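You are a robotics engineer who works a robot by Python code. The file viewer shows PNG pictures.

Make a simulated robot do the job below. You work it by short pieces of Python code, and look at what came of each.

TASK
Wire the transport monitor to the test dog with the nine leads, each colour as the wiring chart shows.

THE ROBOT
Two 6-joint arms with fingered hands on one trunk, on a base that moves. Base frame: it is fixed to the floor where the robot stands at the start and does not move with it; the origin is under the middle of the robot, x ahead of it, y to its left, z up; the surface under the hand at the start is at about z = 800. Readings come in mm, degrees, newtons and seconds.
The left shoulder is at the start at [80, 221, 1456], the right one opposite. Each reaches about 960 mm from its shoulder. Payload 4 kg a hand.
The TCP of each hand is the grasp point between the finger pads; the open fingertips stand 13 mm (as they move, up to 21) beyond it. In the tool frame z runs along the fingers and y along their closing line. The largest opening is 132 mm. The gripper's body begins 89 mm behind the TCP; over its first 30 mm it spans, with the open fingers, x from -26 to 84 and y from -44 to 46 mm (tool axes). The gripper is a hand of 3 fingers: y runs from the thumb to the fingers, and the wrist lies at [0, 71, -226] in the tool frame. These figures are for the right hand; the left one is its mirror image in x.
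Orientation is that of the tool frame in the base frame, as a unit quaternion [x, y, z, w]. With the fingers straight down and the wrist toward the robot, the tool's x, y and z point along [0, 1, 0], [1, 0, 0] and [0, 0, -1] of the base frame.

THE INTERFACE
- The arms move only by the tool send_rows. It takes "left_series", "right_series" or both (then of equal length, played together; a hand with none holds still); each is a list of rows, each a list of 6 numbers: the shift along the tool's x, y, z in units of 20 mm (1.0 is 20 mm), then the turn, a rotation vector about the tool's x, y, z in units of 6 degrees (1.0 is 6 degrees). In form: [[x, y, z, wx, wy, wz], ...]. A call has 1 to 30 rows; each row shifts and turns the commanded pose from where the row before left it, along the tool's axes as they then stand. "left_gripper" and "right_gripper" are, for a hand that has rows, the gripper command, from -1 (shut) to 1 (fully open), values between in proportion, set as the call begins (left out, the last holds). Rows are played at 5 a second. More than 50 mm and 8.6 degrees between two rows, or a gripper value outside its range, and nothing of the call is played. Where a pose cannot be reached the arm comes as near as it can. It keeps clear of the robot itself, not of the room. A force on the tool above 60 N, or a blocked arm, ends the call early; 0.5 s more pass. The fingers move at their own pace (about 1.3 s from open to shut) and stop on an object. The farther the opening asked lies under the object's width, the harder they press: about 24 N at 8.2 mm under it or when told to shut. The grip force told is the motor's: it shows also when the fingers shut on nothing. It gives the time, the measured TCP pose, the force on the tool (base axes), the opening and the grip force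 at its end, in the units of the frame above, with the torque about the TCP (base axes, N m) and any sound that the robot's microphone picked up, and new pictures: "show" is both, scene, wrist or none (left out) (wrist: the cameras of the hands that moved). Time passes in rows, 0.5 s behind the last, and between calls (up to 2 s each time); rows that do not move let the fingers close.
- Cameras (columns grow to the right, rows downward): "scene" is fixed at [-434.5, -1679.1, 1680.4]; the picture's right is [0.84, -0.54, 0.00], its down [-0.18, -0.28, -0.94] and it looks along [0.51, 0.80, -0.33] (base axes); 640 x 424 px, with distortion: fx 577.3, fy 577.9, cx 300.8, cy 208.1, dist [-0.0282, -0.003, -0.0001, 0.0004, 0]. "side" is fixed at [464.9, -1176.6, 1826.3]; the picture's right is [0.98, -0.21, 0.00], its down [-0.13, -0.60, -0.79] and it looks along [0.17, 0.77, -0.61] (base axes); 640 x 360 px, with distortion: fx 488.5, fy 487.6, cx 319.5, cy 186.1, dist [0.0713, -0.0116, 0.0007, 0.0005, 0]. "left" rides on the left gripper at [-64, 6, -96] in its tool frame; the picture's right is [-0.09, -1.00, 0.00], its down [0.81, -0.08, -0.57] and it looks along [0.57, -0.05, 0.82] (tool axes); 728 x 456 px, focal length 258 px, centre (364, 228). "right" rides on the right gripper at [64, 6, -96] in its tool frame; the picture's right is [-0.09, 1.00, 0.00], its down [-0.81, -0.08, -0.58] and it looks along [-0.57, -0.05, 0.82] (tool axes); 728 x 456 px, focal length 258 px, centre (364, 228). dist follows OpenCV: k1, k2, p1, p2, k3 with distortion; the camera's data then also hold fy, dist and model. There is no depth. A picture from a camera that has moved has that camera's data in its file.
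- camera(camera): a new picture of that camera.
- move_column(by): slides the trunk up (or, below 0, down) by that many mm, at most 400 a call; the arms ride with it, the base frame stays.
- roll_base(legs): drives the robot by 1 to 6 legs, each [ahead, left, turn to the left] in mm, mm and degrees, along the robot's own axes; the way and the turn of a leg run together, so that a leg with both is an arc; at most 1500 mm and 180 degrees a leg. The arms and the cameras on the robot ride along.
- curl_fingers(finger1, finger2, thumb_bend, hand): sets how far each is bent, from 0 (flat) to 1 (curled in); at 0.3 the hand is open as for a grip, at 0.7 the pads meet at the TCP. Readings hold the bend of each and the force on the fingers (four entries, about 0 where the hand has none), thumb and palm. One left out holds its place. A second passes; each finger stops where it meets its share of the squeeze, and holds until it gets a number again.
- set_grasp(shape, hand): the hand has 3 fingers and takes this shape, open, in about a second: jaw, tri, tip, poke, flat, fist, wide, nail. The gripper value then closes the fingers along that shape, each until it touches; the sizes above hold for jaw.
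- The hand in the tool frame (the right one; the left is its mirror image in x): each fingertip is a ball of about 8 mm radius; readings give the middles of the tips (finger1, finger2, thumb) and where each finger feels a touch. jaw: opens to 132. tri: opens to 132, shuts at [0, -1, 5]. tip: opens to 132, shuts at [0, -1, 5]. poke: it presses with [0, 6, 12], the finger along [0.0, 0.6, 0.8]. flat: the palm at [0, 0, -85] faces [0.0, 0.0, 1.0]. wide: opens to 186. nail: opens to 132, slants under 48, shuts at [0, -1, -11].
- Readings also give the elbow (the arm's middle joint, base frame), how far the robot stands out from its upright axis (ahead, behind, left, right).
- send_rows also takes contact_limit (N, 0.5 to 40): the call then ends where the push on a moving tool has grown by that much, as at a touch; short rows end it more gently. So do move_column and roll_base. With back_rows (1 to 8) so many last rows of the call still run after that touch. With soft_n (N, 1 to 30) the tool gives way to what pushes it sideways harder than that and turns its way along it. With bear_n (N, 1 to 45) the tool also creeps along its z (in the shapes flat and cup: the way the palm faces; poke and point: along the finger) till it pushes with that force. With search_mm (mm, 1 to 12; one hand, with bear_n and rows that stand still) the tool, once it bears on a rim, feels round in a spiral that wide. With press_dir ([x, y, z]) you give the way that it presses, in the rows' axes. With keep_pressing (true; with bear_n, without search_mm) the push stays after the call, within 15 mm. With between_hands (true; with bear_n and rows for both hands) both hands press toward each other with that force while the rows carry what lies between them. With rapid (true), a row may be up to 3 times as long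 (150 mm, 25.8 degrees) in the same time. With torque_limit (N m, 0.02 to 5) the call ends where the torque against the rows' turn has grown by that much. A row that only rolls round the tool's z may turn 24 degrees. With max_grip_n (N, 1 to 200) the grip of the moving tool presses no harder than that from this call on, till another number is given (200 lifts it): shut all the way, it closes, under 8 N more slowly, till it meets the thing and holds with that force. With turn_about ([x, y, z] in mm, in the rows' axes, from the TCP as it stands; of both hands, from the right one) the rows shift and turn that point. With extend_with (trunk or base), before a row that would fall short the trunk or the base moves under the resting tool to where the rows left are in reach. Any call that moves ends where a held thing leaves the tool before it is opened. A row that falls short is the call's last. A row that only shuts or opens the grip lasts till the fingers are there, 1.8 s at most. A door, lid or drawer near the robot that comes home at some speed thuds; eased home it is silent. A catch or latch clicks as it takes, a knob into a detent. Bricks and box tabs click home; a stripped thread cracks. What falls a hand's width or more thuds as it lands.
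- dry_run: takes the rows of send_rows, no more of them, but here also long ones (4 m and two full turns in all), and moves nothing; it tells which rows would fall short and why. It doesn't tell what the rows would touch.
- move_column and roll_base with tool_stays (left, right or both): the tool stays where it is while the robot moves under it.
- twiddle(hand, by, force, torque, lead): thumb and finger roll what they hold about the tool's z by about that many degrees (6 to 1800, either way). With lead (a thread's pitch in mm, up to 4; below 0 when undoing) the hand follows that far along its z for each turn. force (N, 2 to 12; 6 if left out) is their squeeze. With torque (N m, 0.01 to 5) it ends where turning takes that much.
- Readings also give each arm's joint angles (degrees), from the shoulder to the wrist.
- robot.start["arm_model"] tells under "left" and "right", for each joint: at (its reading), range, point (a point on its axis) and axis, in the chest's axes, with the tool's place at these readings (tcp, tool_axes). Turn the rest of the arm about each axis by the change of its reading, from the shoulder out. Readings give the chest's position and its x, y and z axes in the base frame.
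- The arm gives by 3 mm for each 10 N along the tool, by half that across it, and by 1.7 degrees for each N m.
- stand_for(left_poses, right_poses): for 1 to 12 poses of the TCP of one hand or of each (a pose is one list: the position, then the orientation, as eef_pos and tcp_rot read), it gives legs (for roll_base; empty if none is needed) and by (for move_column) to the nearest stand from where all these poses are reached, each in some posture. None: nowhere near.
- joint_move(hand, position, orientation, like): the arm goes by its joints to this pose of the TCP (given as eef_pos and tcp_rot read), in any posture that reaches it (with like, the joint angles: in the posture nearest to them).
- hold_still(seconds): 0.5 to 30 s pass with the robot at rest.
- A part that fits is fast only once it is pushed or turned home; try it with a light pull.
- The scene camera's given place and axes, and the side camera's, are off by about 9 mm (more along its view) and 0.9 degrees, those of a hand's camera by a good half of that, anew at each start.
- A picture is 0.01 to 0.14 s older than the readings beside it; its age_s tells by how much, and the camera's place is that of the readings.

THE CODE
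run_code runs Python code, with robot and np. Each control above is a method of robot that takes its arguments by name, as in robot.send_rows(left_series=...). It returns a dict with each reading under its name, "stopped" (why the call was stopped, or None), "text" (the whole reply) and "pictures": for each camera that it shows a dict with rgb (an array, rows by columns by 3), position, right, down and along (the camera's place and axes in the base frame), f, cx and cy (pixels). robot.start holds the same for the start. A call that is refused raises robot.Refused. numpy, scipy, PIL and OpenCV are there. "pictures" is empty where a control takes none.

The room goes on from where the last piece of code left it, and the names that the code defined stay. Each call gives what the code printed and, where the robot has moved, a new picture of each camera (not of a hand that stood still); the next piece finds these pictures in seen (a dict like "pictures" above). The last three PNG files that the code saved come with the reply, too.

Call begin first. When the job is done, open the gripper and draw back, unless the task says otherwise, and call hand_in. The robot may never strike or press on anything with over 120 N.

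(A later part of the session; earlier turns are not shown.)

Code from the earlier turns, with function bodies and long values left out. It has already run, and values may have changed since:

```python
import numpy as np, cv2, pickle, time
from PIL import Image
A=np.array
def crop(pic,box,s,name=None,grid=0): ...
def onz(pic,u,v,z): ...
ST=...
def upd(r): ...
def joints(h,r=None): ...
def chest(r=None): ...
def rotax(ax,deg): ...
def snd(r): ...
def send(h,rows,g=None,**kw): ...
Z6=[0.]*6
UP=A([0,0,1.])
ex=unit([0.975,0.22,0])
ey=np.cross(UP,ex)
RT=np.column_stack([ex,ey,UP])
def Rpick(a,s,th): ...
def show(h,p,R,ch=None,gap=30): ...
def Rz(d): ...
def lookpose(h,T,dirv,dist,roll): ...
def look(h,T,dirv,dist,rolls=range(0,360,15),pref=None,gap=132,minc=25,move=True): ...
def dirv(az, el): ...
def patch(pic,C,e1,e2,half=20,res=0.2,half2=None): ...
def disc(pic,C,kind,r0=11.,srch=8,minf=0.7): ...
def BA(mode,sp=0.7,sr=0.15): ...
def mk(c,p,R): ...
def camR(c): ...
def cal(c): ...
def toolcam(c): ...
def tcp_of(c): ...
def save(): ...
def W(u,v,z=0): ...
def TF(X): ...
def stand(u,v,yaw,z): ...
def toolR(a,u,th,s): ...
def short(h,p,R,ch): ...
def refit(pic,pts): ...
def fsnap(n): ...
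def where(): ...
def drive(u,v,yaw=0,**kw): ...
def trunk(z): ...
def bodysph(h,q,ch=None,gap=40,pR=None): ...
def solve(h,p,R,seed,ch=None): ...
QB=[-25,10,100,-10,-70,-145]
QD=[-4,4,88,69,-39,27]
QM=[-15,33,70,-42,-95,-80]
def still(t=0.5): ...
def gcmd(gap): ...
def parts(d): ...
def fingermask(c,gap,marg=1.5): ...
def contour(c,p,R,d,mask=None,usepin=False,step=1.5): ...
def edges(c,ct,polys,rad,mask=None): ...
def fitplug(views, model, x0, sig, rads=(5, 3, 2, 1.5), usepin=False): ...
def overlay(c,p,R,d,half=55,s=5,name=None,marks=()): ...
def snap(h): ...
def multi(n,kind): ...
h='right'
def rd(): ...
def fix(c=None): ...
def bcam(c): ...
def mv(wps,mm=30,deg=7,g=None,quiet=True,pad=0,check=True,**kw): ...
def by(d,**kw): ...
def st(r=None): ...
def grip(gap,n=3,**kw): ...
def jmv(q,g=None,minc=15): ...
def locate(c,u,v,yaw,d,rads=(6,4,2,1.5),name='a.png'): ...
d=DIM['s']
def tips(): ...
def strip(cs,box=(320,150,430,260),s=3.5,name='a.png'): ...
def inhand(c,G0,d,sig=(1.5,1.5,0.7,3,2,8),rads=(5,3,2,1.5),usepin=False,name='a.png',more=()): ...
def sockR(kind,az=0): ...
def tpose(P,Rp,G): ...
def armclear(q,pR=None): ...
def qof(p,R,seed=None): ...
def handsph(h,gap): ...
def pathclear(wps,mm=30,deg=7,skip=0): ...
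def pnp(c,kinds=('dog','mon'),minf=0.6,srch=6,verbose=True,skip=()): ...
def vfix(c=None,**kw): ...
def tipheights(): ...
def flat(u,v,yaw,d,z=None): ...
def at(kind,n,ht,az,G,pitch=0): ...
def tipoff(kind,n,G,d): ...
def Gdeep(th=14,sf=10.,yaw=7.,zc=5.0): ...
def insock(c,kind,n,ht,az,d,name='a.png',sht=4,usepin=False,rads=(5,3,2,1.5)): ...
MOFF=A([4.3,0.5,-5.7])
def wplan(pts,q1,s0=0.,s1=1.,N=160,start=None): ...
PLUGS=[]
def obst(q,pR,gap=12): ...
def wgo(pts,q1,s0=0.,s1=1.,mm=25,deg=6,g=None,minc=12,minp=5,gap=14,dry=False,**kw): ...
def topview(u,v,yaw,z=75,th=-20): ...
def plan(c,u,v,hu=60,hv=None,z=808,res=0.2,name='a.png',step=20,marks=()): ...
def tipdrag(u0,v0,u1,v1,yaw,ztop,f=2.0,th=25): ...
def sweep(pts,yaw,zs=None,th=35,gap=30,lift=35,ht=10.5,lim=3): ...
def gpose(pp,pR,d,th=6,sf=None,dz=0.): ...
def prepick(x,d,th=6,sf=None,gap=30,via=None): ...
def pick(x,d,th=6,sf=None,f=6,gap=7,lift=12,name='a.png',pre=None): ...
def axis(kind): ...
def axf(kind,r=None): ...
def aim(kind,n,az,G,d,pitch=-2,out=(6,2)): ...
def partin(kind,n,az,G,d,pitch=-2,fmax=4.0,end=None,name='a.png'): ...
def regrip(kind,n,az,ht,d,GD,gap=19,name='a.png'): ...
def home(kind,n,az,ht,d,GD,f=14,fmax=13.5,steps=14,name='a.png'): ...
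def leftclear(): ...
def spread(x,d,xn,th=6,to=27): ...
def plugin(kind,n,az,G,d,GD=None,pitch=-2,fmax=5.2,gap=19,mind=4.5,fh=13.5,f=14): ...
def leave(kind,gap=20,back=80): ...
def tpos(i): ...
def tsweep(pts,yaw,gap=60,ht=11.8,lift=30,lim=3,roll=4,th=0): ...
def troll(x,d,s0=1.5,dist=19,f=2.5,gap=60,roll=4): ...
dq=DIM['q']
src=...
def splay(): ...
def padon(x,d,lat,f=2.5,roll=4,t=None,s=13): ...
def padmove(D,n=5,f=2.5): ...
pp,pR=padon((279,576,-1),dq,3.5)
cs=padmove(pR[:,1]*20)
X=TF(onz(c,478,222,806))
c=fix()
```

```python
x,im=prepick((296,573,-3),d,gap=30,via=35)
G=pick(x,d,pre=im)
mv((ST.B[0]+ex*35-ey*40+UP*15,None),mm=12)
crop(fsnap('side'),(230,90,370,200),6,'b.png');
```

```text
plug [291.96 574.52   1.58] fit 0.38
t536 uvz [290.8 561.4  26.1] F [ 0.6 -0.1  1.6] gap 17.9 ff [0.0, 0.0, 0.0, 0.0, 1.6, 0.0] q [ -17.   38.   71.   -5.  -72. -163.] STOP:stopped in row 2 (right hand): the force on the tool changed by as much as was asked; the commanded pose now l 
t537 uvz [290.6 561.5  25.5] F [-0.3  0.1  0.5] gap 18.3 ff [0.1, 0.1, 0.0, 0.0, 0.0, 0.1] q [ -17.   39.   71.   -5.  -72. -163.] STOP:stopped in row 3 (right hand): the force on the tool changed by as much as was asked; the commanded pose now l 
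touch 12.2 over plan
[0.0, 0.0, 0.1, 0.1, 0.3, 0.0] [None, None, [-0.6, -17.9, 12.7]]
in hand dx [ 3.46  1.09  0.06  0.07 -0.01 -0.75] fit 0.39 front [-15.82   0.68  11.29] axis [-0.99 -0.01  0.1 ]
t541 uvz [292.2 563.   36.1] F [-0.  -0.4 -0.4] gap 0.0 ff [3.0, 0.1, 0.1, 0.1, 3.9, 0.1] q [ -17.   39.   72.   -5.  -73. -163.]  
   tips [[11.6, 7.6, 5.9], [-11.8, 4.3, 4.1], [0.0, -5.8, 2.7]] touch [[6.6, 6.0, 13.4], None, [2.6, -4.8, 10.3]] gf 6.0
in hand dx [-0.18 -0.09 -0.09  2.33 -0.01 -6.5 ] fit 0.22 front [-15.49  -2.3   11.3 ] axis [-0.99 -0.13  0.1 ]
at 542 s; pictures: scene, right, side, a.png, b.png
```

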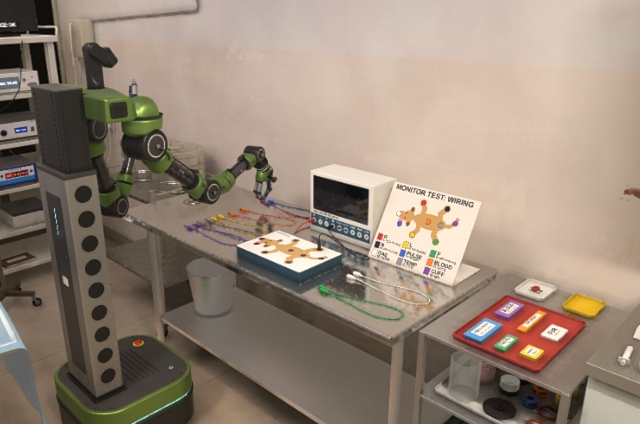

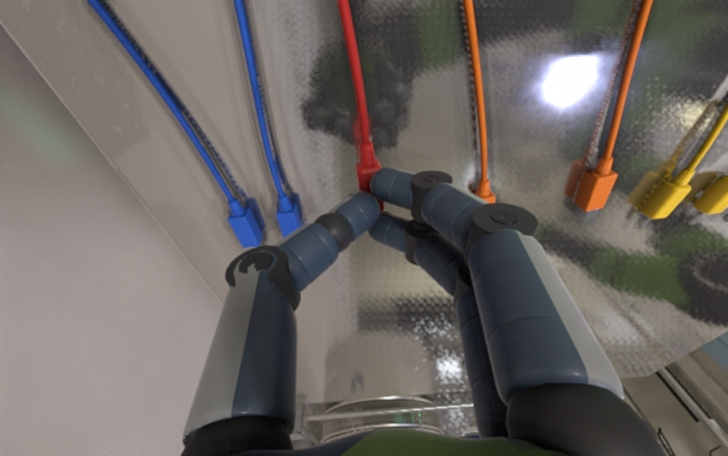

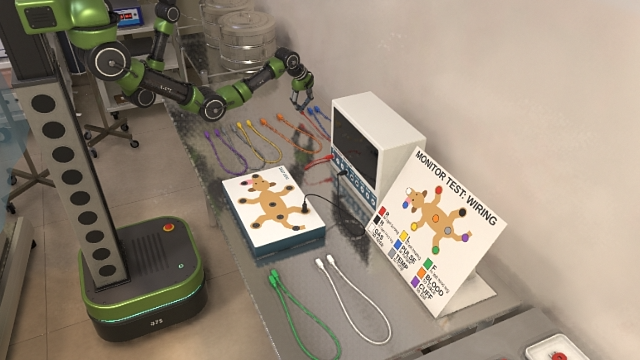

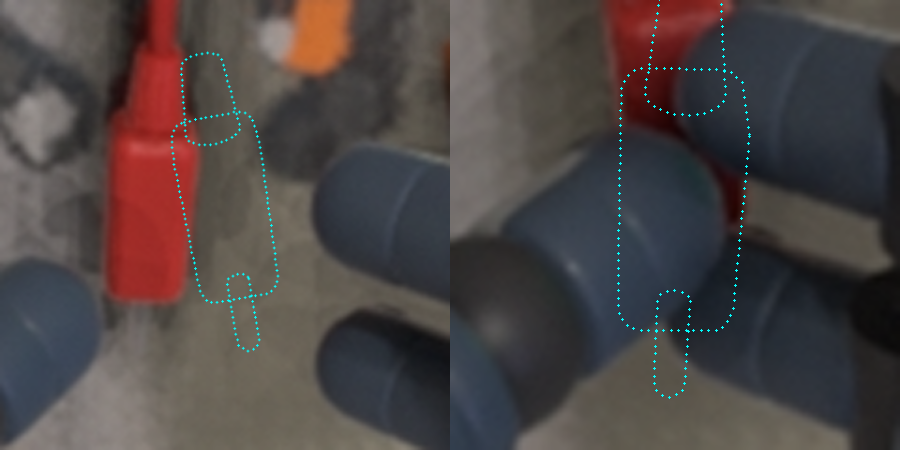

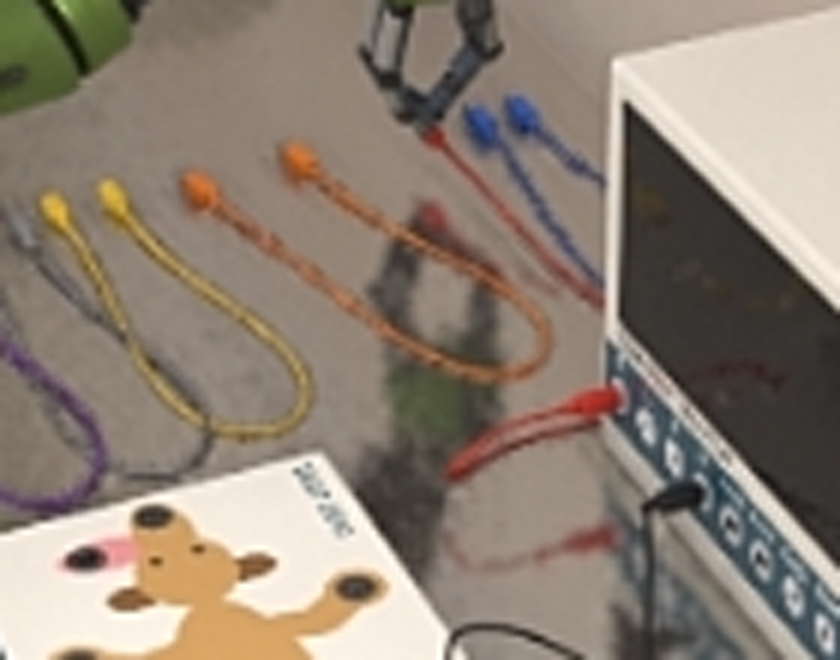

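```python
by([0,0,-18],mm=5);by([0,0,-14],mm=2,contact_limit=1.6)
grip(30,5,max_grip_n=200);by([0,0,15],pad=1)
src = r'''
COL=dict(R=(190,40,40),L=(235,195,40),F=(50,160,70),PULSE=(50,90,190),BLOOD=(230,115,30),CUFF=(150,70,190))
def autoloc(c,u,v,yaw,d,span=14,yspan=20,name=None):
    """coarse search by matching a plug-shaped mask on the top-down map, then the edge fit"""
    res=0.5;im=patch(c,W(u,v,ST.zs-800+8),-ey,-ex,50,res).astype(np.float32);n=im.shape[0]//2
    if ST.name in COL:
        col=A(COL[ST.name],float);ch=lambda z:z/(z.sum(-1,keepdims=True)+25)
        f=np.exp(-(np.linalg.norm(ch(im)-ch(col),axis=-1)/0.13)**2)
    elif ST.name=='GAS':f=np.clip((im.min(-1)-140)/50,0,1)
    elif ST.name=='N':f=np.clip((75-im.max(-1))/25,0,1)
    else:return locate(c,u,v,yaw,d,name=name)
    f=f.astype(np.float32);best=(-9,);yy,xx=np.mgrid[-84:85,-84:85]*res;U,Vv=-yy,-xx
    for yw in np.arange(yaw-yspan,yaw+yspan+1,3.):
        a=np.radians(yw);s=-U*np.sin(a)+Vv*np.cos(a);t=U*np.cos(a)+Vv*np.sin(a)
        ins=((s<0)&(s>-26)&(abs(t)<6))|((s<=-26)&(s>-35)&(abs(t)<3));out=(s<5)&(s>-35)&(abs(t)<10)&~ins
        sc=cv2.filter2D(f,-1,(ins/ins.sum()-0.8*out/out.sum()).astype(np.float32));m=int(span/res);sub=sc[n-m:n+m+1,n-m:n+m+1]
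        iy,ix=np.unravel_index(sub.argmax(),sub.shape)
        if sub.max()>best[0]:best=(sub.max(),u-(iy-m)*res,v-(ix-m)*res,yw)
    print('match',A(best));assert best[0]>0.35,'no plug found'
    return locate(c,*best[1:],d,rads=(4,3,2,1.5),name=name)
def prepick(x,d,th=6,sf=None,gap=34,via=None,**kw):
    pp,pR=flat(*x,d);gp,gR=gpose(pp,pR,d,th,sf)
    mv(([(gp+UP*via,gR)] if via else [])+[(gp+UP*22,gR)],g=gcmd(gap),pad=2,max_grip_n=200)
    c=fix();return autoloc(c,*x,d,**kw)
def pick(x,d,th=6,sf=None,f=6,gap=7,lift=12,name='a.png',pre=None):
    pp,pR=flat(*x,d);gp,gR=gpose(pp,pR,d,th,sf)
    mv((gp+UP*15,gR),g=gcmd(d['W']+gap),pad=2)
    r=mv((gp+UP*4,gR),mm=4,contact_limit=2.5)
    if not r['stopped']:r=mv((gp-UP*5,gR),mm=1.5,contact_limit=2.2)
    dz=(ST.B[0]-gp)[2];print('touch %.1f over plan'%dz)
    if dz>2.5:
        ca=snap(h);by([0,0,12]);strip([ca]);raise RuntimeError('touched too high')
    by([0,0,-0.8],pad=2)
    ca=snap(h);print(ST.r['right_finger forces'],ST.r.get('right_touch'))
    G0=(gR.T@(pp-gp),gR.T@pR);G1,im=inhand(ca,G0,d,sig=(2,2,0.3,.5,.3,3),name=None)
    e=G1[0][0]-G0[0][0]+(0 if sf is None else 0)
    if abs(e)>0.9:   # centre the fingers along the plug
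        by(UP*1.5);by(gR[:,0]*e*A([1,1,0]));by(-UP*1.5,pad=2);ca=snap(h);G1,im=inhand(ca,G0,d,sig=(2,2,0.3,.5,.3,3),name=None)
    G0=G1
    grip(0,8,max_grip_n=f)
    by([0,0,lift],mm=4,pad=2);st();tips()
    cb=snap(h);mid=G0[0]-G0[1][:,0]*13;G0=(G0[0]-[0,mid[1],0],G0[1])
    G,im=inhand(cb,G0,d,sig=(1,2,0.5,3,1,6),name=None)
    Image.fromarray(cv2.resize(np.hstack(([cv2.resize(pre,(450,450))] if pre is not None else [])+[im]),None,fx=.75,fy=.75,interpolation=cv2.INTER_AREA)).save(name)
    ff=ST.r['right_finger forces']
    if min(ff[0],ff[1])<1 or ST.r['right_finger_gap']<5:raise RuntimeError('poor grip')
    return G
'''
open('h27.py','w').write(src); exec(src)
ST.name='R'
X=TF(ST.B[0]);x,im=prepick((X[0],X[1]+13,0),d,name='a.png')
```

```text
t546 uvz [326.9 521.5  24.2] F [ 0.7 -0.9 -0.2] gap 0.0 ff [3.8, 0.0, 0.1, 0.0, 3.9, 0.1] q [ -12.   43.   63.   -2.  -68. -167.] STOP:stopped in row 6 (right hand): the force on the tool changed by as much as was asked; the commanded pose now l 
match [  0.67 326.14 534.36   1.  ]
plug [326.   533.76   1.96] fit 0.26
at 549 s; pictures: scene, right, side, a.png
```

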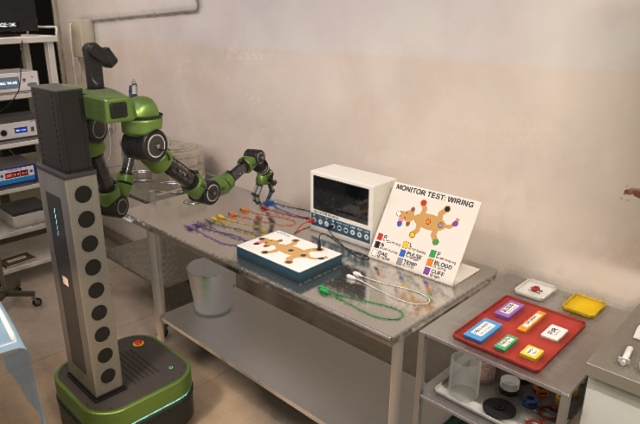

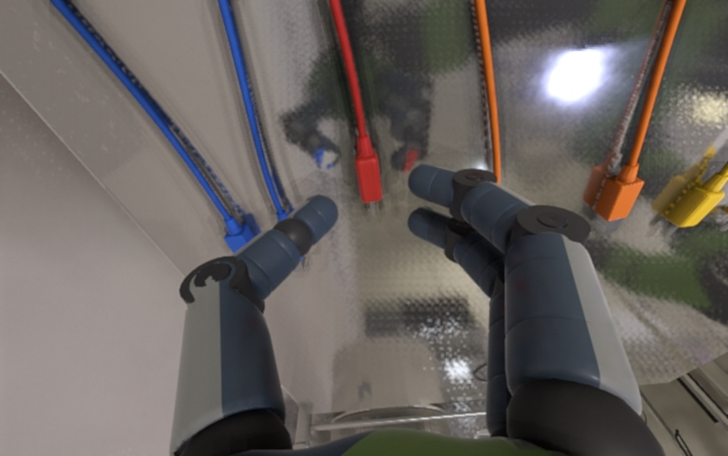

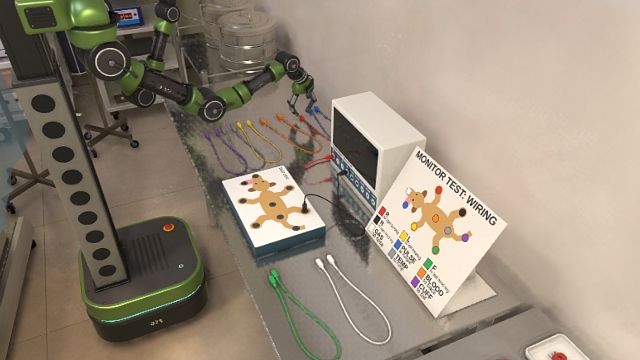

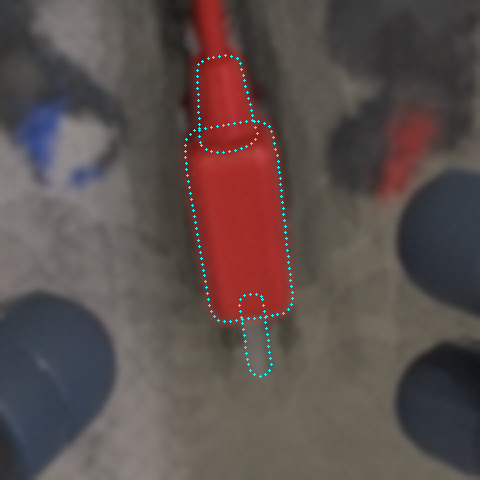

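```python
src = r'''
def ride(u,v,z=None):
    p0,R0=ST.B;r0=rd()
    if z and z>chest()[0][2]:trunk(z)
    drive(u,v)
    if z:trunk(z)
    ST.B=rd();ST.off=np.zeros(3)
def held():
    ff=ST.r['right_finger forces']
    if min(ff[0],ff[1])<1 or ST.r['right_finger_gap']<5:st();raise RuntimeError('plug not held')
def todog(n,az,G,d,pts,s0=0.05,s1=0.8,pitch=-3,ht=None):
    p,R=at('dog',n,ht or d['pl']+28,az,G,pitch);q1=qof(p,R,QD)
    p2,R2=at('dog',n,7,az,G,pitch);q2=qof(p2,R2,q1);print('at depth',q2.round(0),armclear(q2,(p2,R2)),obst(q2,(p2,R2),10))
    wgo(pts+[p+UP*50],q1,s0,s1,mm=15,deg=4);held();st()
    c=vfix();return inhand(c,G,d,sig=(1,1.5,0.5,3,1.5,4),usepin=True)[0]
def tomon(n,az,G,d,pts,s0=0.1,s1=0.85,pitch=-2,ht=None):
    p,R=at('mon',n,ht or d['pl']+40,az,G,pitch);q1=qof(p,R,QM)
    p2,R2=at('mon',n,7,az,G,pitch);q2=qof(p2,R2,q1);print('at depth',q2.round(0),armclear(q2,(p2,R2)),obst(q2,(p2,R2),10))
    wgo(pts+[p+UP*45],q1,s0,s1,mm=15,deg=4);held();st()
    c=vfix();return inhand(c,G,d,sig=(1,1.5,0.5,3,1.5,4),usepin=True)[0]
'''
open('h28.py','w').write(src); exec(src)
G=pick(x,d,pre=im,name='b.png')
mv([(ST.B[0]+UP*60,None),(W(250,470,140),Rz(-10)@ST.B[1])],mm=15);held()
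ride(-565,200,1330);held();st()
G=todog('R',0,G,d,[W(120,90,230)])
```

```text
t553 uvz [325.1 521.2  14.1] F [0.3 0.  0.9] gap 19.2 ff [0.1, 0.1, 0.0, 0.1, 0.3, 0.0] q [ -12.   43.   62.   -2.  -66. -168.] STOP:stopped in row 5 (right hand): the force on the tool changed by as much as was asked; the commanded pose now l 
touch 0.5 over plan
[1.1, 0.0, 0.1, 0.0, 0.7, 0.0] [[15.7, 16.7, 14.8], None, [4.9, -20.0, 14.2]]
in hand dx [-0.31  0.36 -0.02  0.03 -0.01  0.1 ] fit 0.25 front [-12.06   0.22  10.95] axis [-0.99  0.    0.1 ]
t556 uvz [325.6 519.6  25.6] F [-0.3  0.2 -0.1] gap 10.3 ff [2.9, 2.8, 0.1, 0.1, 5.7, 0.0] q [ -12.   43.   63.   -1.  -68. -168.]  
   tips [[11.6, 11.8, 5.3], [-12.0, 12.0, 5.6], [-0.5, -13.8, 4.5]] touch [[11.2, 6.9, 4.9], [-12.4, 5.8, 5.8], [-0.1, -7.1, 4.3]] gf 6.4
in hand dx [ 0.41 -0.28 -0.1  -0.52 -0.13 -0.1 ] fit 0.40 front [-12.47  -0.29  11.04] axis [-0.99  0.    0.1 ]
base [-563.26  204.7    -0.82]  
t563 uvz [110.6  75.4 225. ] F [-0.3  0.2 -0.7] gap 9.9 ff [2.3, 2.9, 0.1, 0.1, 5.3, 0.1] q [ -10.   37.   95.   -6.  -94. -163.]  
at depth [ -4.  -7.  95.  80. -34.  12.] {'tips': (1, 'dog'), 'fing': (1, 'dog'), 'body': (10, 'dog'), 'wrist': (14, 'dog'), 'fore': (23, 'dog'), 'elbow': (188, 'table'), 'upper': (301, 'table')} (81.7, 'plugN', 'hand4')
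wgo clearance (47.0, 'dog', 'hand30') (55.0, 'plugN', 'hand30') min|j5| 35 elbow z 953
t588 uvz [75.7 59.4 99.3] F [-0.1 -0.2 -0.4] gap 9.5 ff [2.9, 2.7, 0.0, 0.0, 5.6, 0.0] q [ -4.  -7. 100.  73. -35.  22.]  
pnp ['dR', 'dN', 'dTEMP', 'mR', 'mL', 'mF', 'mPULSE', 'mBLOOD', 'mGAS', 'mTEMP', 'mCUFF'] shift [0.7 0.6 0.3] [ 0.01  0.06 -0.09] maxres 0.25
in hand dx [-0.31 -0.34 -0.08  0.31 -0.45  0.39] fit 0.31 front [-12.17  -0.51  10.93] axis [-0.99  0.01  0.1 ]
at 588 s; pictures: scene, right, left, side, b.png, a.png
```

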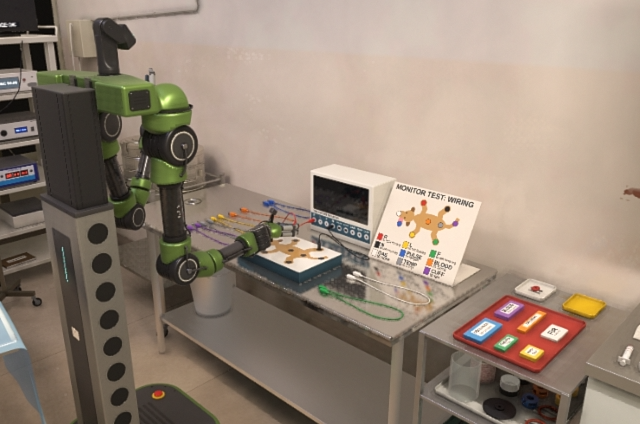

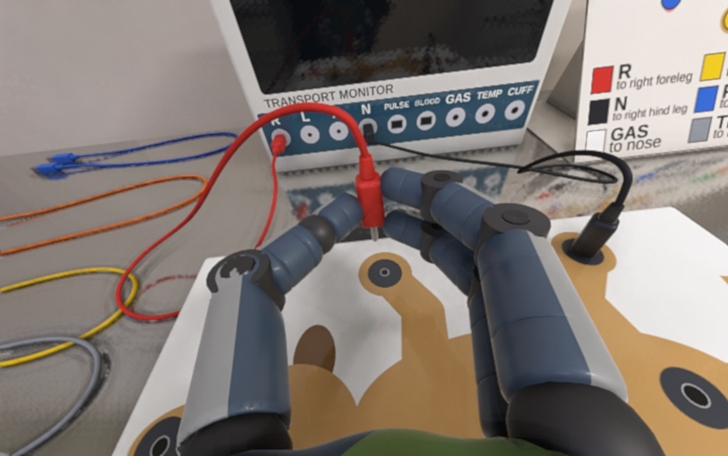

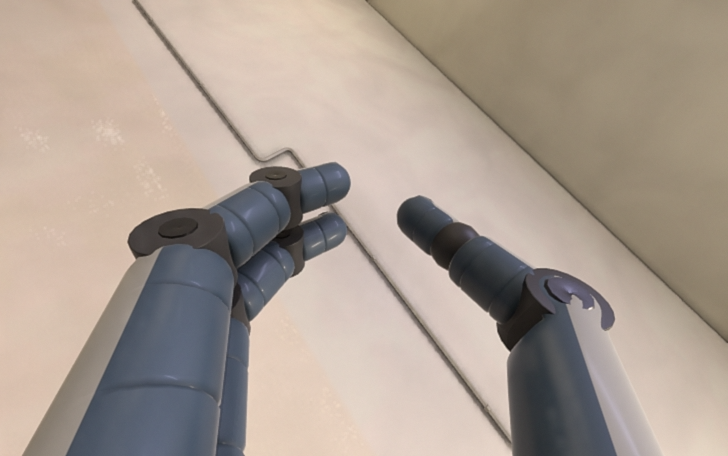

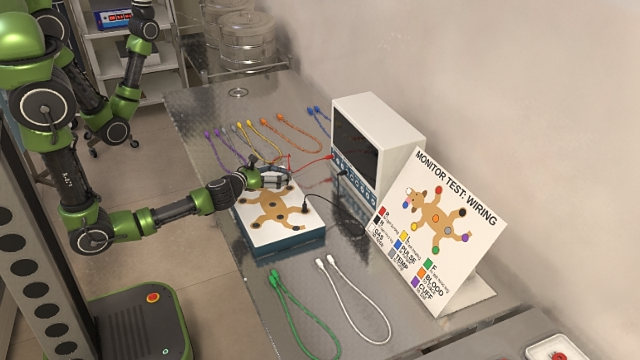

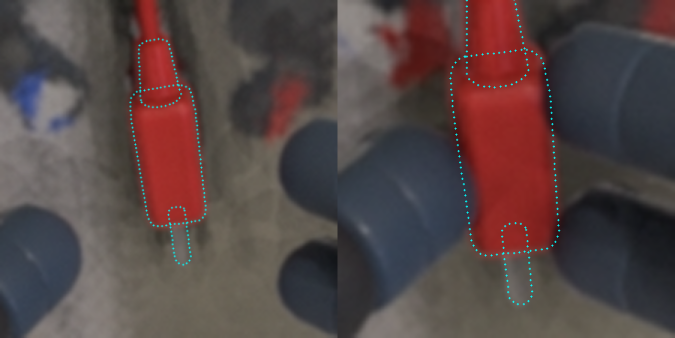

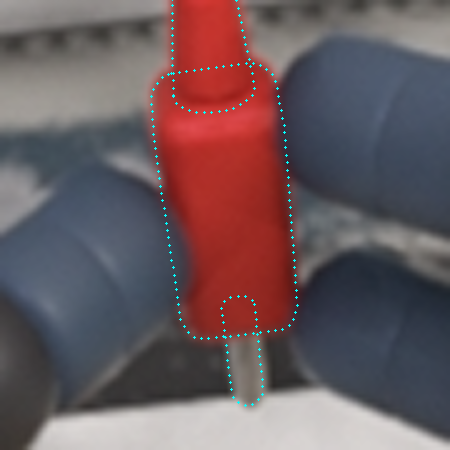

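```python
res=plugin('dog','R',0,G,d,pitch=-2)
if res and res[0]:
    leave('dog');PLUGS.append('R');st()
    crop(fsnap('side'),(190,90,400,270),4.5,'b.png')
```

```text
tip [ 0.2 -0.1  2.3]
in hand dx [-0.39 -0.1  -0.01  0.79 -1.28 -0.72] fit 0.30 front [-11.82  -0.83  10.49] axis [-1.   -0.01  0.07]
forces [-0.1, 0.9, 2.6, 3.9, 2.7] tip [-0.7  0.7 -5.4] 
t595 uvz [74.5 56.1 63.3] F [-0.2 -0.   2.7] gap 9.6 ff [2.9, 3.0, 0.1, 0.0, 5.9, 0.1] q [ -3.  -7.  93.  86. -34.   5.]  
in socket: stands out 8.9 roll,pitch,yaw [-0.79 -1.52  1.65] fit 0.34
t602 uvz [78.3 55.9 74.5] F [0.2 0.3 0. ] gap 8.1 ff [5.9, 6.2, 0.0, 0.0, 13.5, 0.1] q [ -2.  -5.  99.  64. -44.  26.]  
(belief reset)
forces [2.4, 4.8, 6.2, 8.9, 10.8, '17.0*'] heard: snap
t608 uvz [78.4 56.5 65.1] F [-0.8  0.9 17. ] gap 8.0 ff [7.4, 7.5, 0.0, 0.0, 15.4, 0.0] q [ -2.  -5.  97.  66. -43.  24.]  heard: snap
in socket: stands out 0.4 roll,pitch,yaw [ 1.16 -0.1   0.1 ] fit 0.30
t611 uvz [78.2 56.2 65.5] F [-0.6  1.1  1. ] gap 8.0 ff [6.0, 6.8, 0.0, 0.1, 15.4, 0.0] q [ -2.  -5.  98.  64. -44.  26.]  
t614 uvz [ 24.1  56.  140.6] F [-0.6  0.7 -0.8] gap 19.5 ff [0.0, 0.0, 0.0, 0.1, 0.0, 0.0] q [ -2. -13. 118.  54. -50.  40.]
at 614 s; pictures: scene, right, side, a.png, b.png
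```

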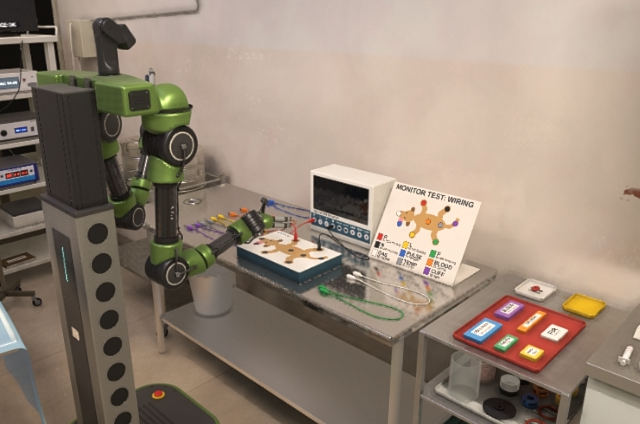

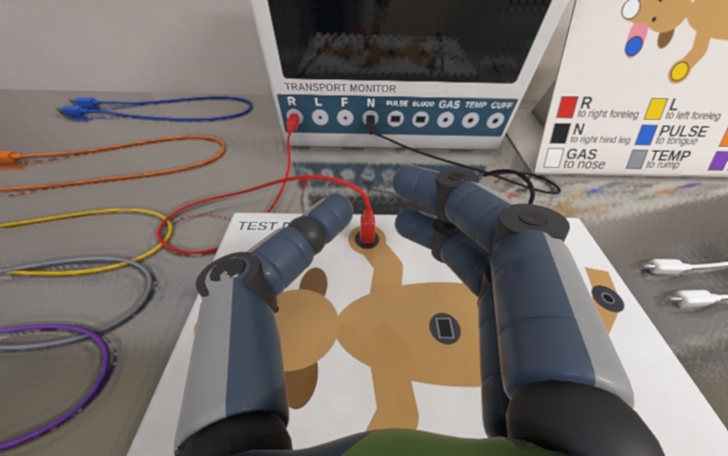

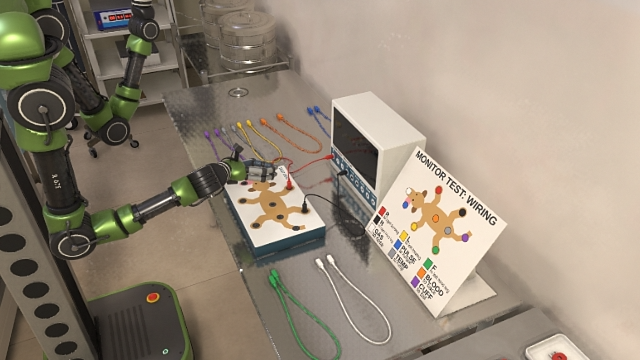

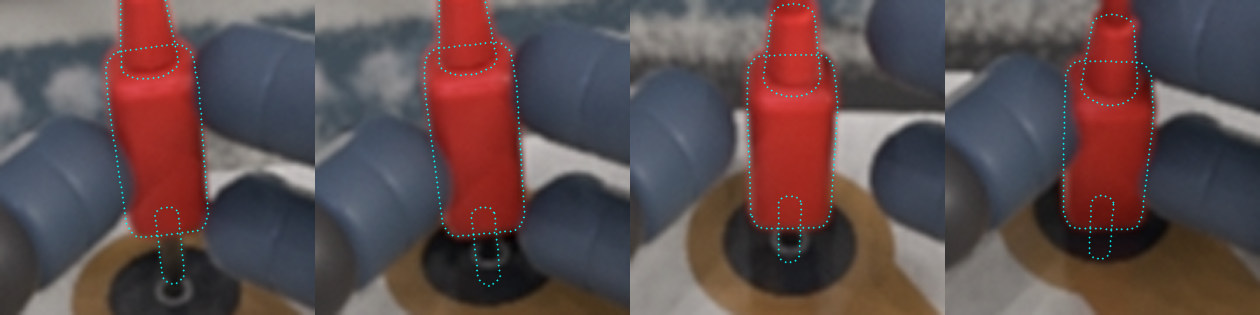

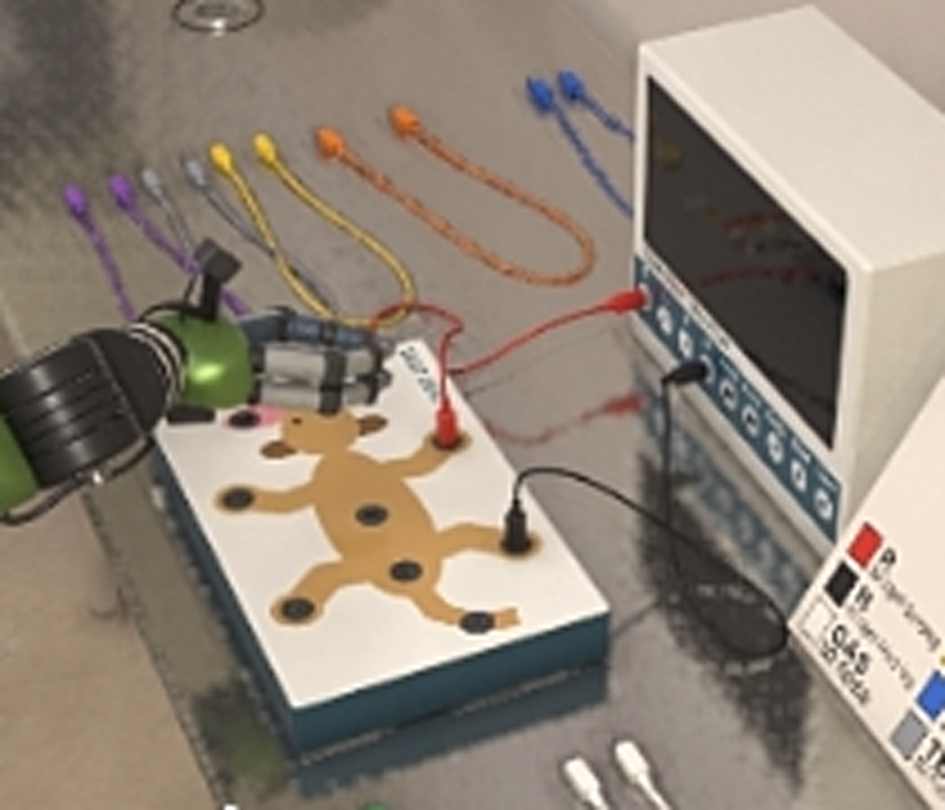

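```python
src = r'''
def by(d,mm=30,pad=0,g=None,**kw):
    p,R=ST.B;d=A(d,float);n=max(1,int(np.ceil(np.linalg.norm(d)/mm)))
    rows=[[float(x) for x in np.r_[R.T@d/n/20,0,0,0]]]*n+[Z6]*pad
    for i in range(0,len(rows),30):
        r=send(h,rows[i:i+30],g,**kw)
        if r['stopped']:break
    ST.B=(rd()[0]-ST.off,R) if (r['stopped'] or 'bear_n' in kw) else (p+d,R)
    if r['stopped'] and 'contact_limit' not in kw:st()
    return r
_st=st
def st(r=None):
    r=r or ST.r
    print('t%.0f'%r['clock'],'uvz',TF(rd()[0]).round(1),'F',(A(r.get(h+'_mean force',r[h+'_wrist_force']))@RT).round(1),'gap',r[h+'_finger_gap'],'ff',r[h+'_finger forces'][0:5:1],'q',joints(h).round(0),('STOP:'+('touch' if 'as was asked' in r['stopped'] else r['stopped'][:110])) if r['stopped'] else '',snd(r))
'''
open('h29.py','w').write(src); exec(src)
by(UP*90-ex*20)
ride(-440,470,1320)
q=qof(*topview(205,545,8,z=55,th=-15),QB);print(q)
wgo([W(140,450,240),W(190,530,170)],q,0.05,0.8,g=gcmd(90),gap=90)
ST.name='BLOOD';c=fix();xn,_=autoloc(c,192,574,10,dq)
pp,pR=padon(xn,dq,3.5)
cs=padmove(pR[:,1]*21)
mv(topview(205,545,0,z=55,th=-15),g=gcmd(90),pad=2)
c=fix();plan(c,215,560,60,45,name='b.png');strip(cs,box=(140,155,230,235),s=3)
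```

```text
base [-446.17  465.11   -0.12]  
[ -35.85   38.06   63.16  -29.93  -71.12 -155.85]
wgo clearance (64.9, 'table', 'hand10') (221.7, 'plugR', 'hand14') min|j5| 60 elbow z 943
match [  0.44 178.   567.   -10.  ]
plug [169.63 566.82   9.93] fit 0.32
plug [169.51 567.46  10.8 ] fit 0.28
t640 uvz [ 78.6 538.1  19.4] F [-0.4  0.1  1.1] gap 176.2 ff [0.0, 0.0, 0.1, 0.0, 1.1] q [ -37.   17.   92.  -16.  -77. -154.] STOP:touch 
touch -3.3
   tips [[12.0, 99.4, -9.1], [-11.3, 98.9, -9.3], [0.0, -92.0, -6.1]] touch [None, None, [-0.2, -92.9, 1.8]] gf 1.2
[[0.2, -0.6, 2.1], [0.4, -0.1, 3.5], [-0.0, -0.3, 0.4], [-0.0, 0.4, -0.1], [0.2, 0.2, -0.1]]
at 652 s; pictures: scene, right, left, side, b.png, a.png
```

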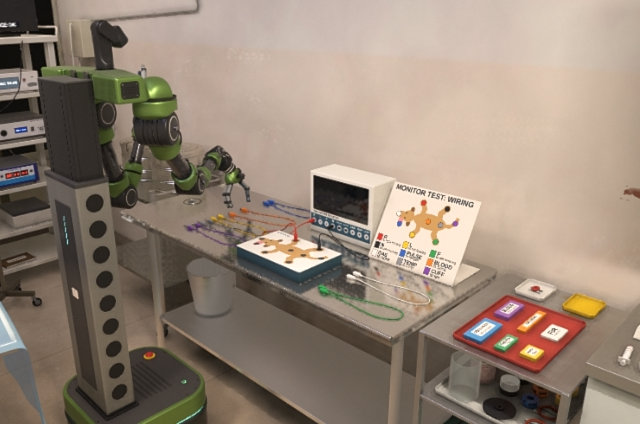

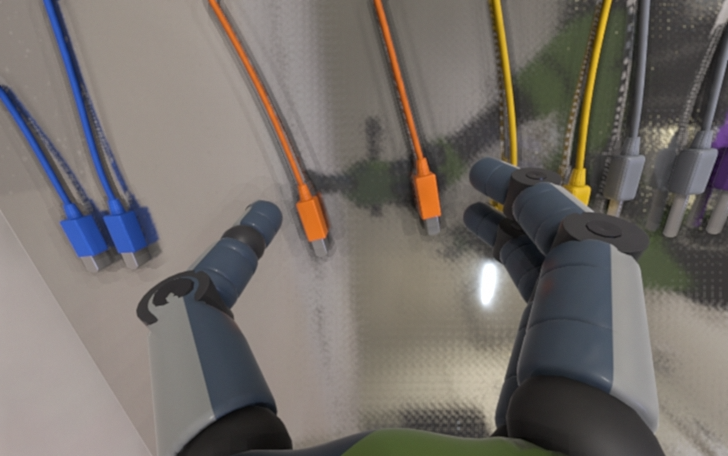

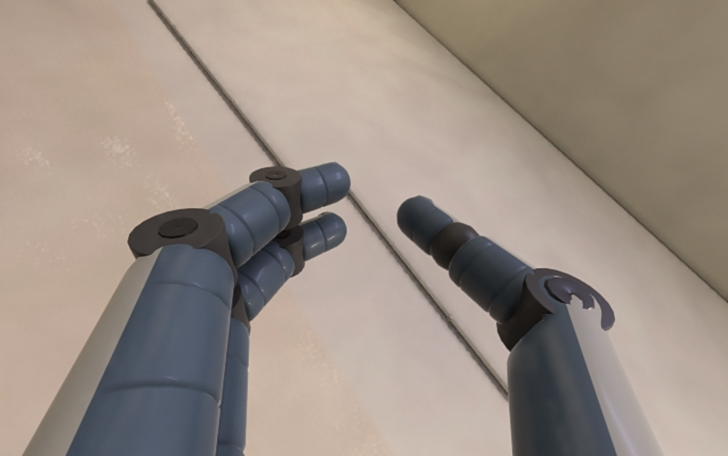

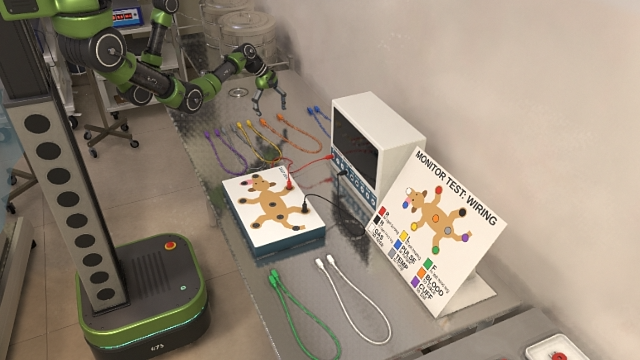

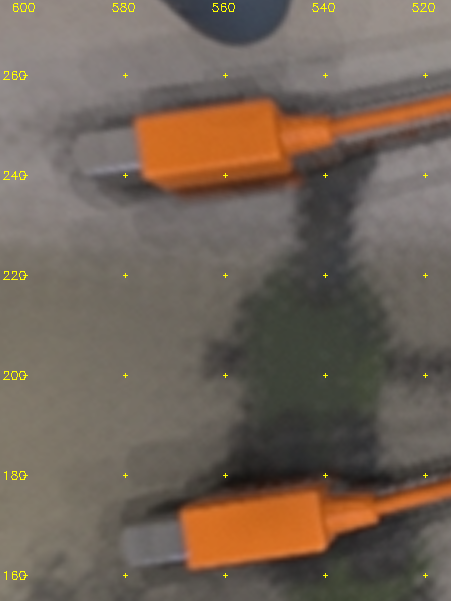

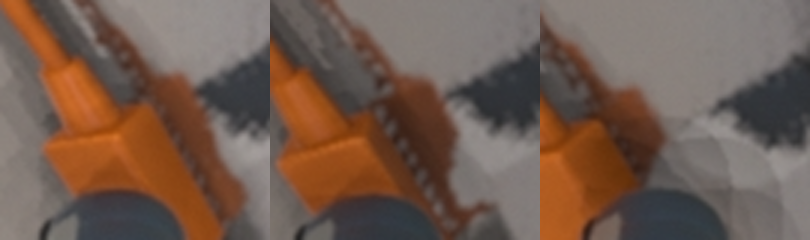

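```python
x,im=prepick((246,578,7),dq,via=40)
G=pick(x,dq,pre=im,name='b.png')
mv([(ST.B[0]+UP*60,None),(W(230,440,170),Rz(-25)@ST.B[1])],mm=15);held()
p,R=at('dog','BLOOD',7,0,G,-2)
for ub,vb,z in[(-600,180,1330),(-615,180,1330),(-600,250,1380)]:print(short('right',p-MOFF,R,stand(ub,vb,0,z)))
```

```text
match [  0.79 245.5  577.5    8.  ]
plug [245.52 576.04   7.3 ] fit 0.26
t657 uvz [247.6 561.9  13.7] F [-0.4 -0.7  1.3] gap 19.3 ff [0.0, 0.0, 0.0, 0.0, 1.7] q [ -28.   42.   51.   -9.  -56. -155.] STOP:touch 
touch -0.4 over plan
[0.2, 0.0, 0.0, 0.0, 2.6, 0.1] [None, None, [4.3, -19.7, 15.0]]
in hand dx [ 0.91  0.01  0.12  0.07 -0.02  0.53] fit 0.25 front [-13.3    0.01  10.92] axis [-0.99  0.01  0.1 ]
in hand dx [ 0.45  0.06  0.17  0.08 -0.03  0.5 ] fit 0.26 front [-12.85   0.05  10.83] axis [-0.99  0.01  0.1 ]
t663 uvz [247.1 563.2  23.6] F [ 0.3 -0.  -0.4] gap 9.1 ff [2.9, 2.9, 0.0, 0.1, 5.7] q [ -28.   42.   52.   -9.  -57. -155.]  
   tips [[11.6, 12.7, 4.5], [-12.1, 12.6, 5.3], [-0.6, -13.7, 3.8]] touch [[12.7, 7.6, 5.7], [-11.1, 5.4, 5.3], [0.0, -6.2, 4.2]] gf 6.1
in hand dx [-0.34  0.87  0.14  0.27 -0.36 -0.56] fit 0.43 front [-12.52   0.81  10.56] axis [-0.99 -0.    0.1 ]
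[5, -14, 100, 85, -43, 6]c45
[4, -12, 98, 85, -43, 7]c45
[18, -10, 88, 90, -56, -5]c45
at 667 s; pictures: scene, right, side, b.png
```

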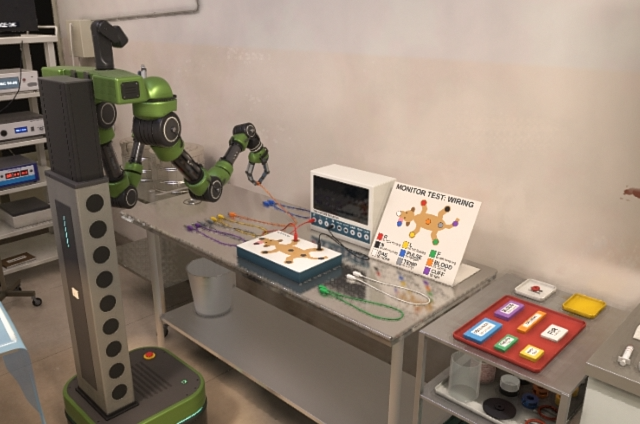

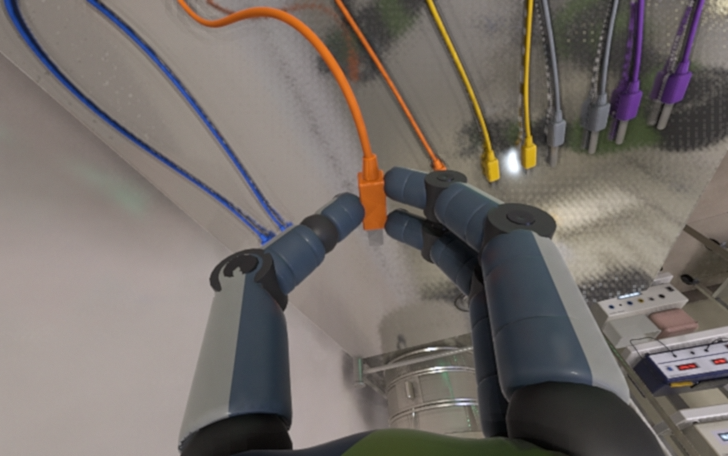

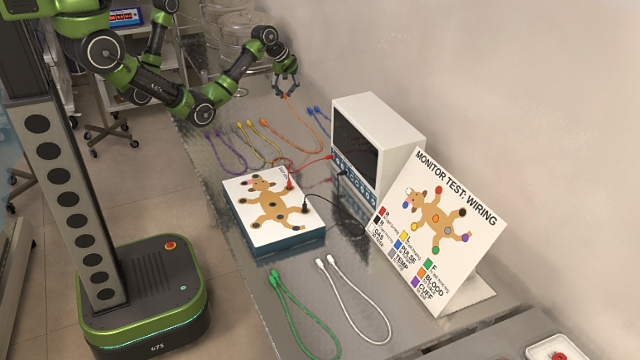

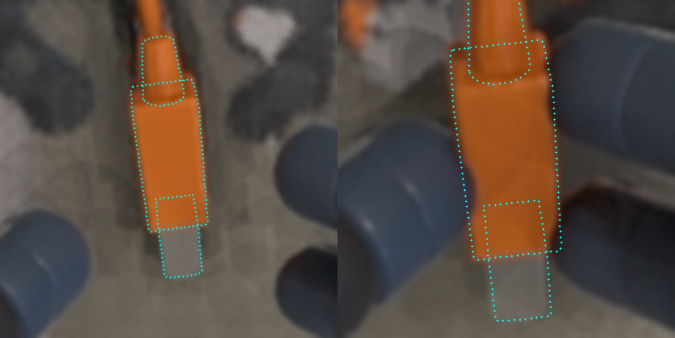

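```python
ST.hplug=90
ride(-590,180,1350);held();st()
G=todog('BLOOD',0,G,dq,[W(60,110,230),W(10,20,210)],s0=0.0,s1=0.75)
crop(fsnap('side'),(190,90,400,270),4.5,'b.png');
```

```text
base [-593.67  178.04   -0.32]  
t671 uvz [ 84.2 159.  202. ] F [ 0.6 -0.  -0.3] gap 9.1 ff [2.6, 3.2, 0.0, 0.0, 5.8] q [ -20.   37.   87.  -18.  -90. -145.]  
at depth [  4. -14.  99.  86. -43.   4.] {'tips': (0, 'dog'), 'fing': (1, 'dog'), 'body': (11, 'dog'), 'wrist': (47, 'dog'), 'fore': (71, 'table'), 'elbow': (263, 'table'), 'upper': (377, 'table')} (75.0, 'plugR', 'hand20')
wgo clearance (60.2, 'dog', 'hand10') (58.9, 'plugR', 'hand25') min|j5| 43 elbow z 971
t694 uvz [-1.3 -0.1 97.8] F [ 0.1 -0.3 -0.4] gap 9.2 ff [3.1, 3.0, 0.1, 0.0, 6.2] q [  4. -15. 104.  81. -44.  12.]  
pnp ['dR', 'dPULSE', 'dBLOOD', 'dGAS', 'dCUFF', 'mR', 'mL', 'mF', 'mPULSE', 'mBLOOD', 'mGAS', 'mTEMP', 'mCUFF'] shift [0.  0.1 0.2] [0.06 0.02 0.  ] maxres 0.35
in hand dx [-0.46 -0.02 -0.01 -2.   -0.77  0.31] fit 0.36 front [-12.09   0.9   10.29] axis [-1.    0.01  0.09]
at 694 s; pictures: scene, right, left, side, a.png, b.png
```

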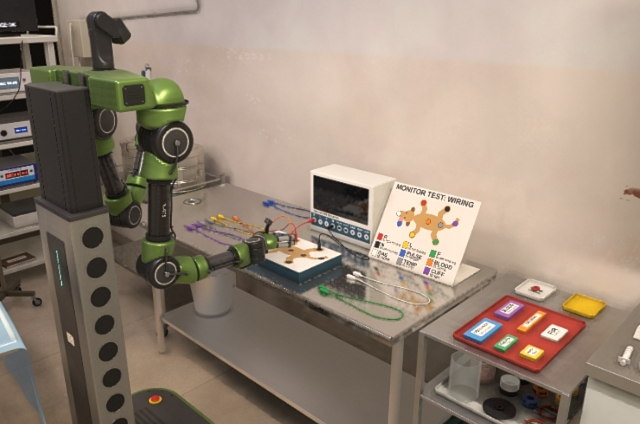

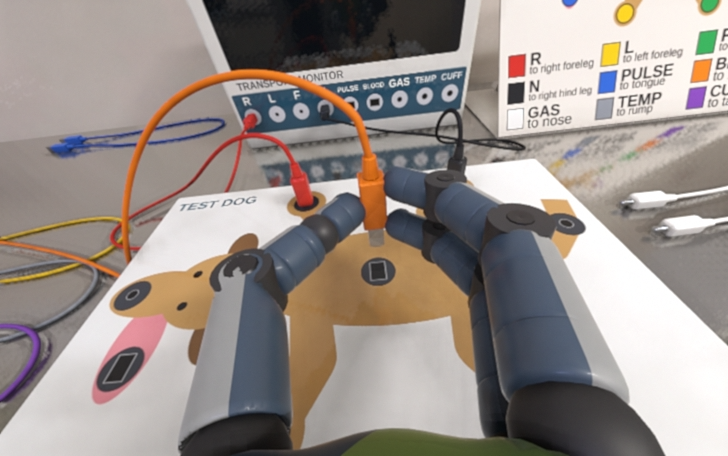

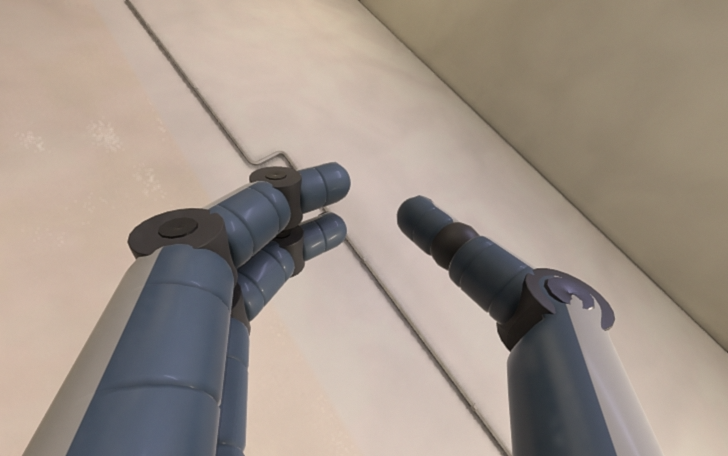

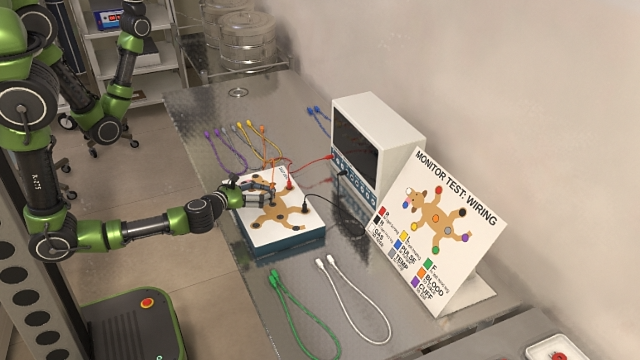

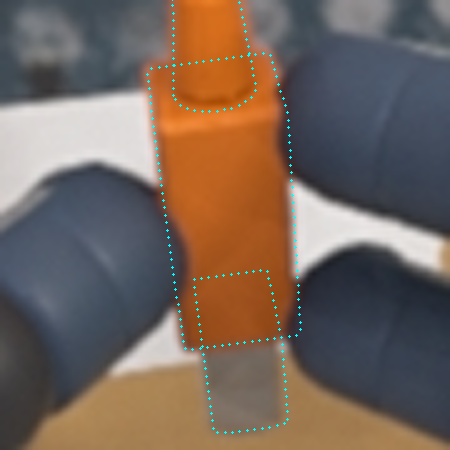

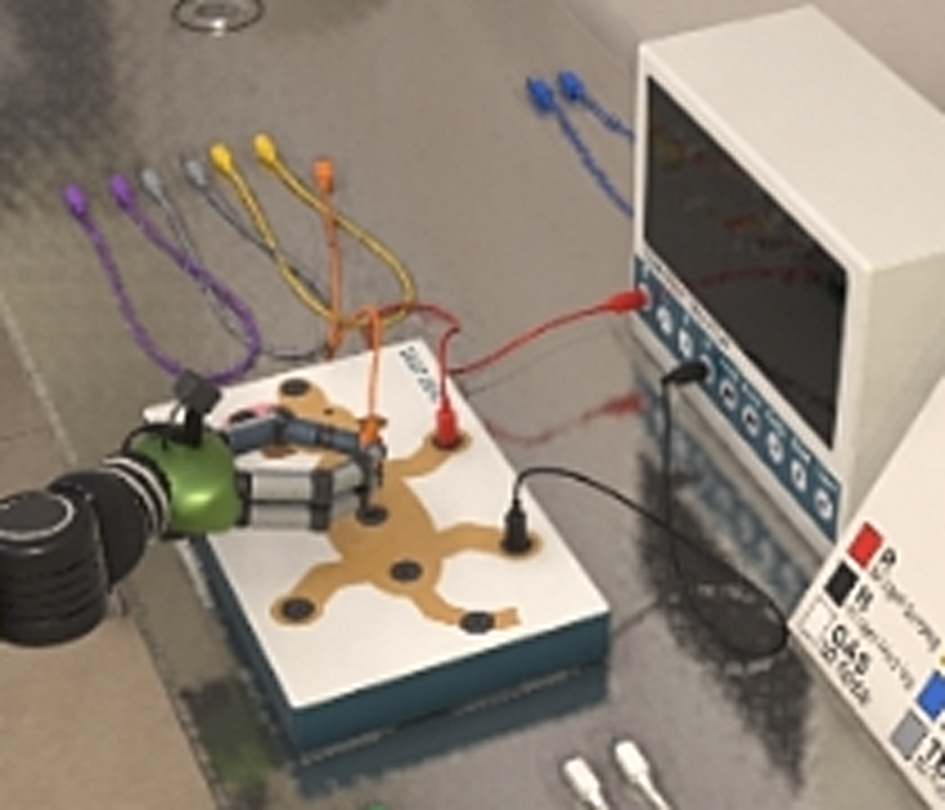

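```python
G=(G[0],G[1]@rotax([1,0,0],1.0))
res=plugin('dog','BLOOD',0,G,dq,pitch=-1)
if res and res[0]:
    leave('dog');PLUGS.append('BLOOD');st()
```

```text
tip [-0.8  0.4  1.4]
in hand dx [ 0.32 -0.29  0.1  -0.57 -1.44 -1.06] fit 0.33 front [-12.45   0.31   9.74] axis [-1.   -0.01  0.06]
forces [-0.2, 1.0, 3.0, 3.4] tip [-0.2  0.3 -6.2] 
t700 uvz [-2.4  1.7 63.6] F [-0.7 -0.6  3.4] gap 9.9 ff [2.6, 3.8, 0.0, 0.0, 5.7] q [  3. -14.  96.  93. -41.  -4.]  
in socket: stands out 8.1 roll,pitch,yaw [ 0.93 -0.59 -1.21] fit 0.26
t707 uvz [ 0.7  1.8 73.4] F [ 0.2  0.6 -0. ] gap 8.7 ff [6.1, 6.5, 0.1, 0.1, 14.0] q [  5. -13. 104.  69. -48.  19.]  
forces [2.5, 5.0, 7.0, 9.6, 9.9, '8.5*', 8.9, 11.3] heard: snap
t714 uvz [ 1.3  1.3 65. ] F [-1.1  2.2 11.4] gap 8.8 ff [6.6, 6.3, 0.0, 0.0, 15.7] q [  5. -13. 102.  71. -48.  16.]  
in socket: stands out 0.4 roll,pitch,yaw [ 0.22 -0.71 -1.52] fit 0.30
t716 uvz [ 0.2  2.4 66.6] F [-0.3  1.7  0.9] gap 8.8 ff [5.8, 6.6, 0.0, 0.0, 14.5] q [  5. -13. 102.  70. -48.  17.]  
t720 uvz [-53.3   0.5 140. ] F [-0.2 -0.7  0.6] gap 21.3 ff [0.0, 0.1, 0.0, 0.0, 0.1] q [  6. -22. 121.  63. -54.  29.]
at 720 s; pictures: scene, right, side, a.png
```

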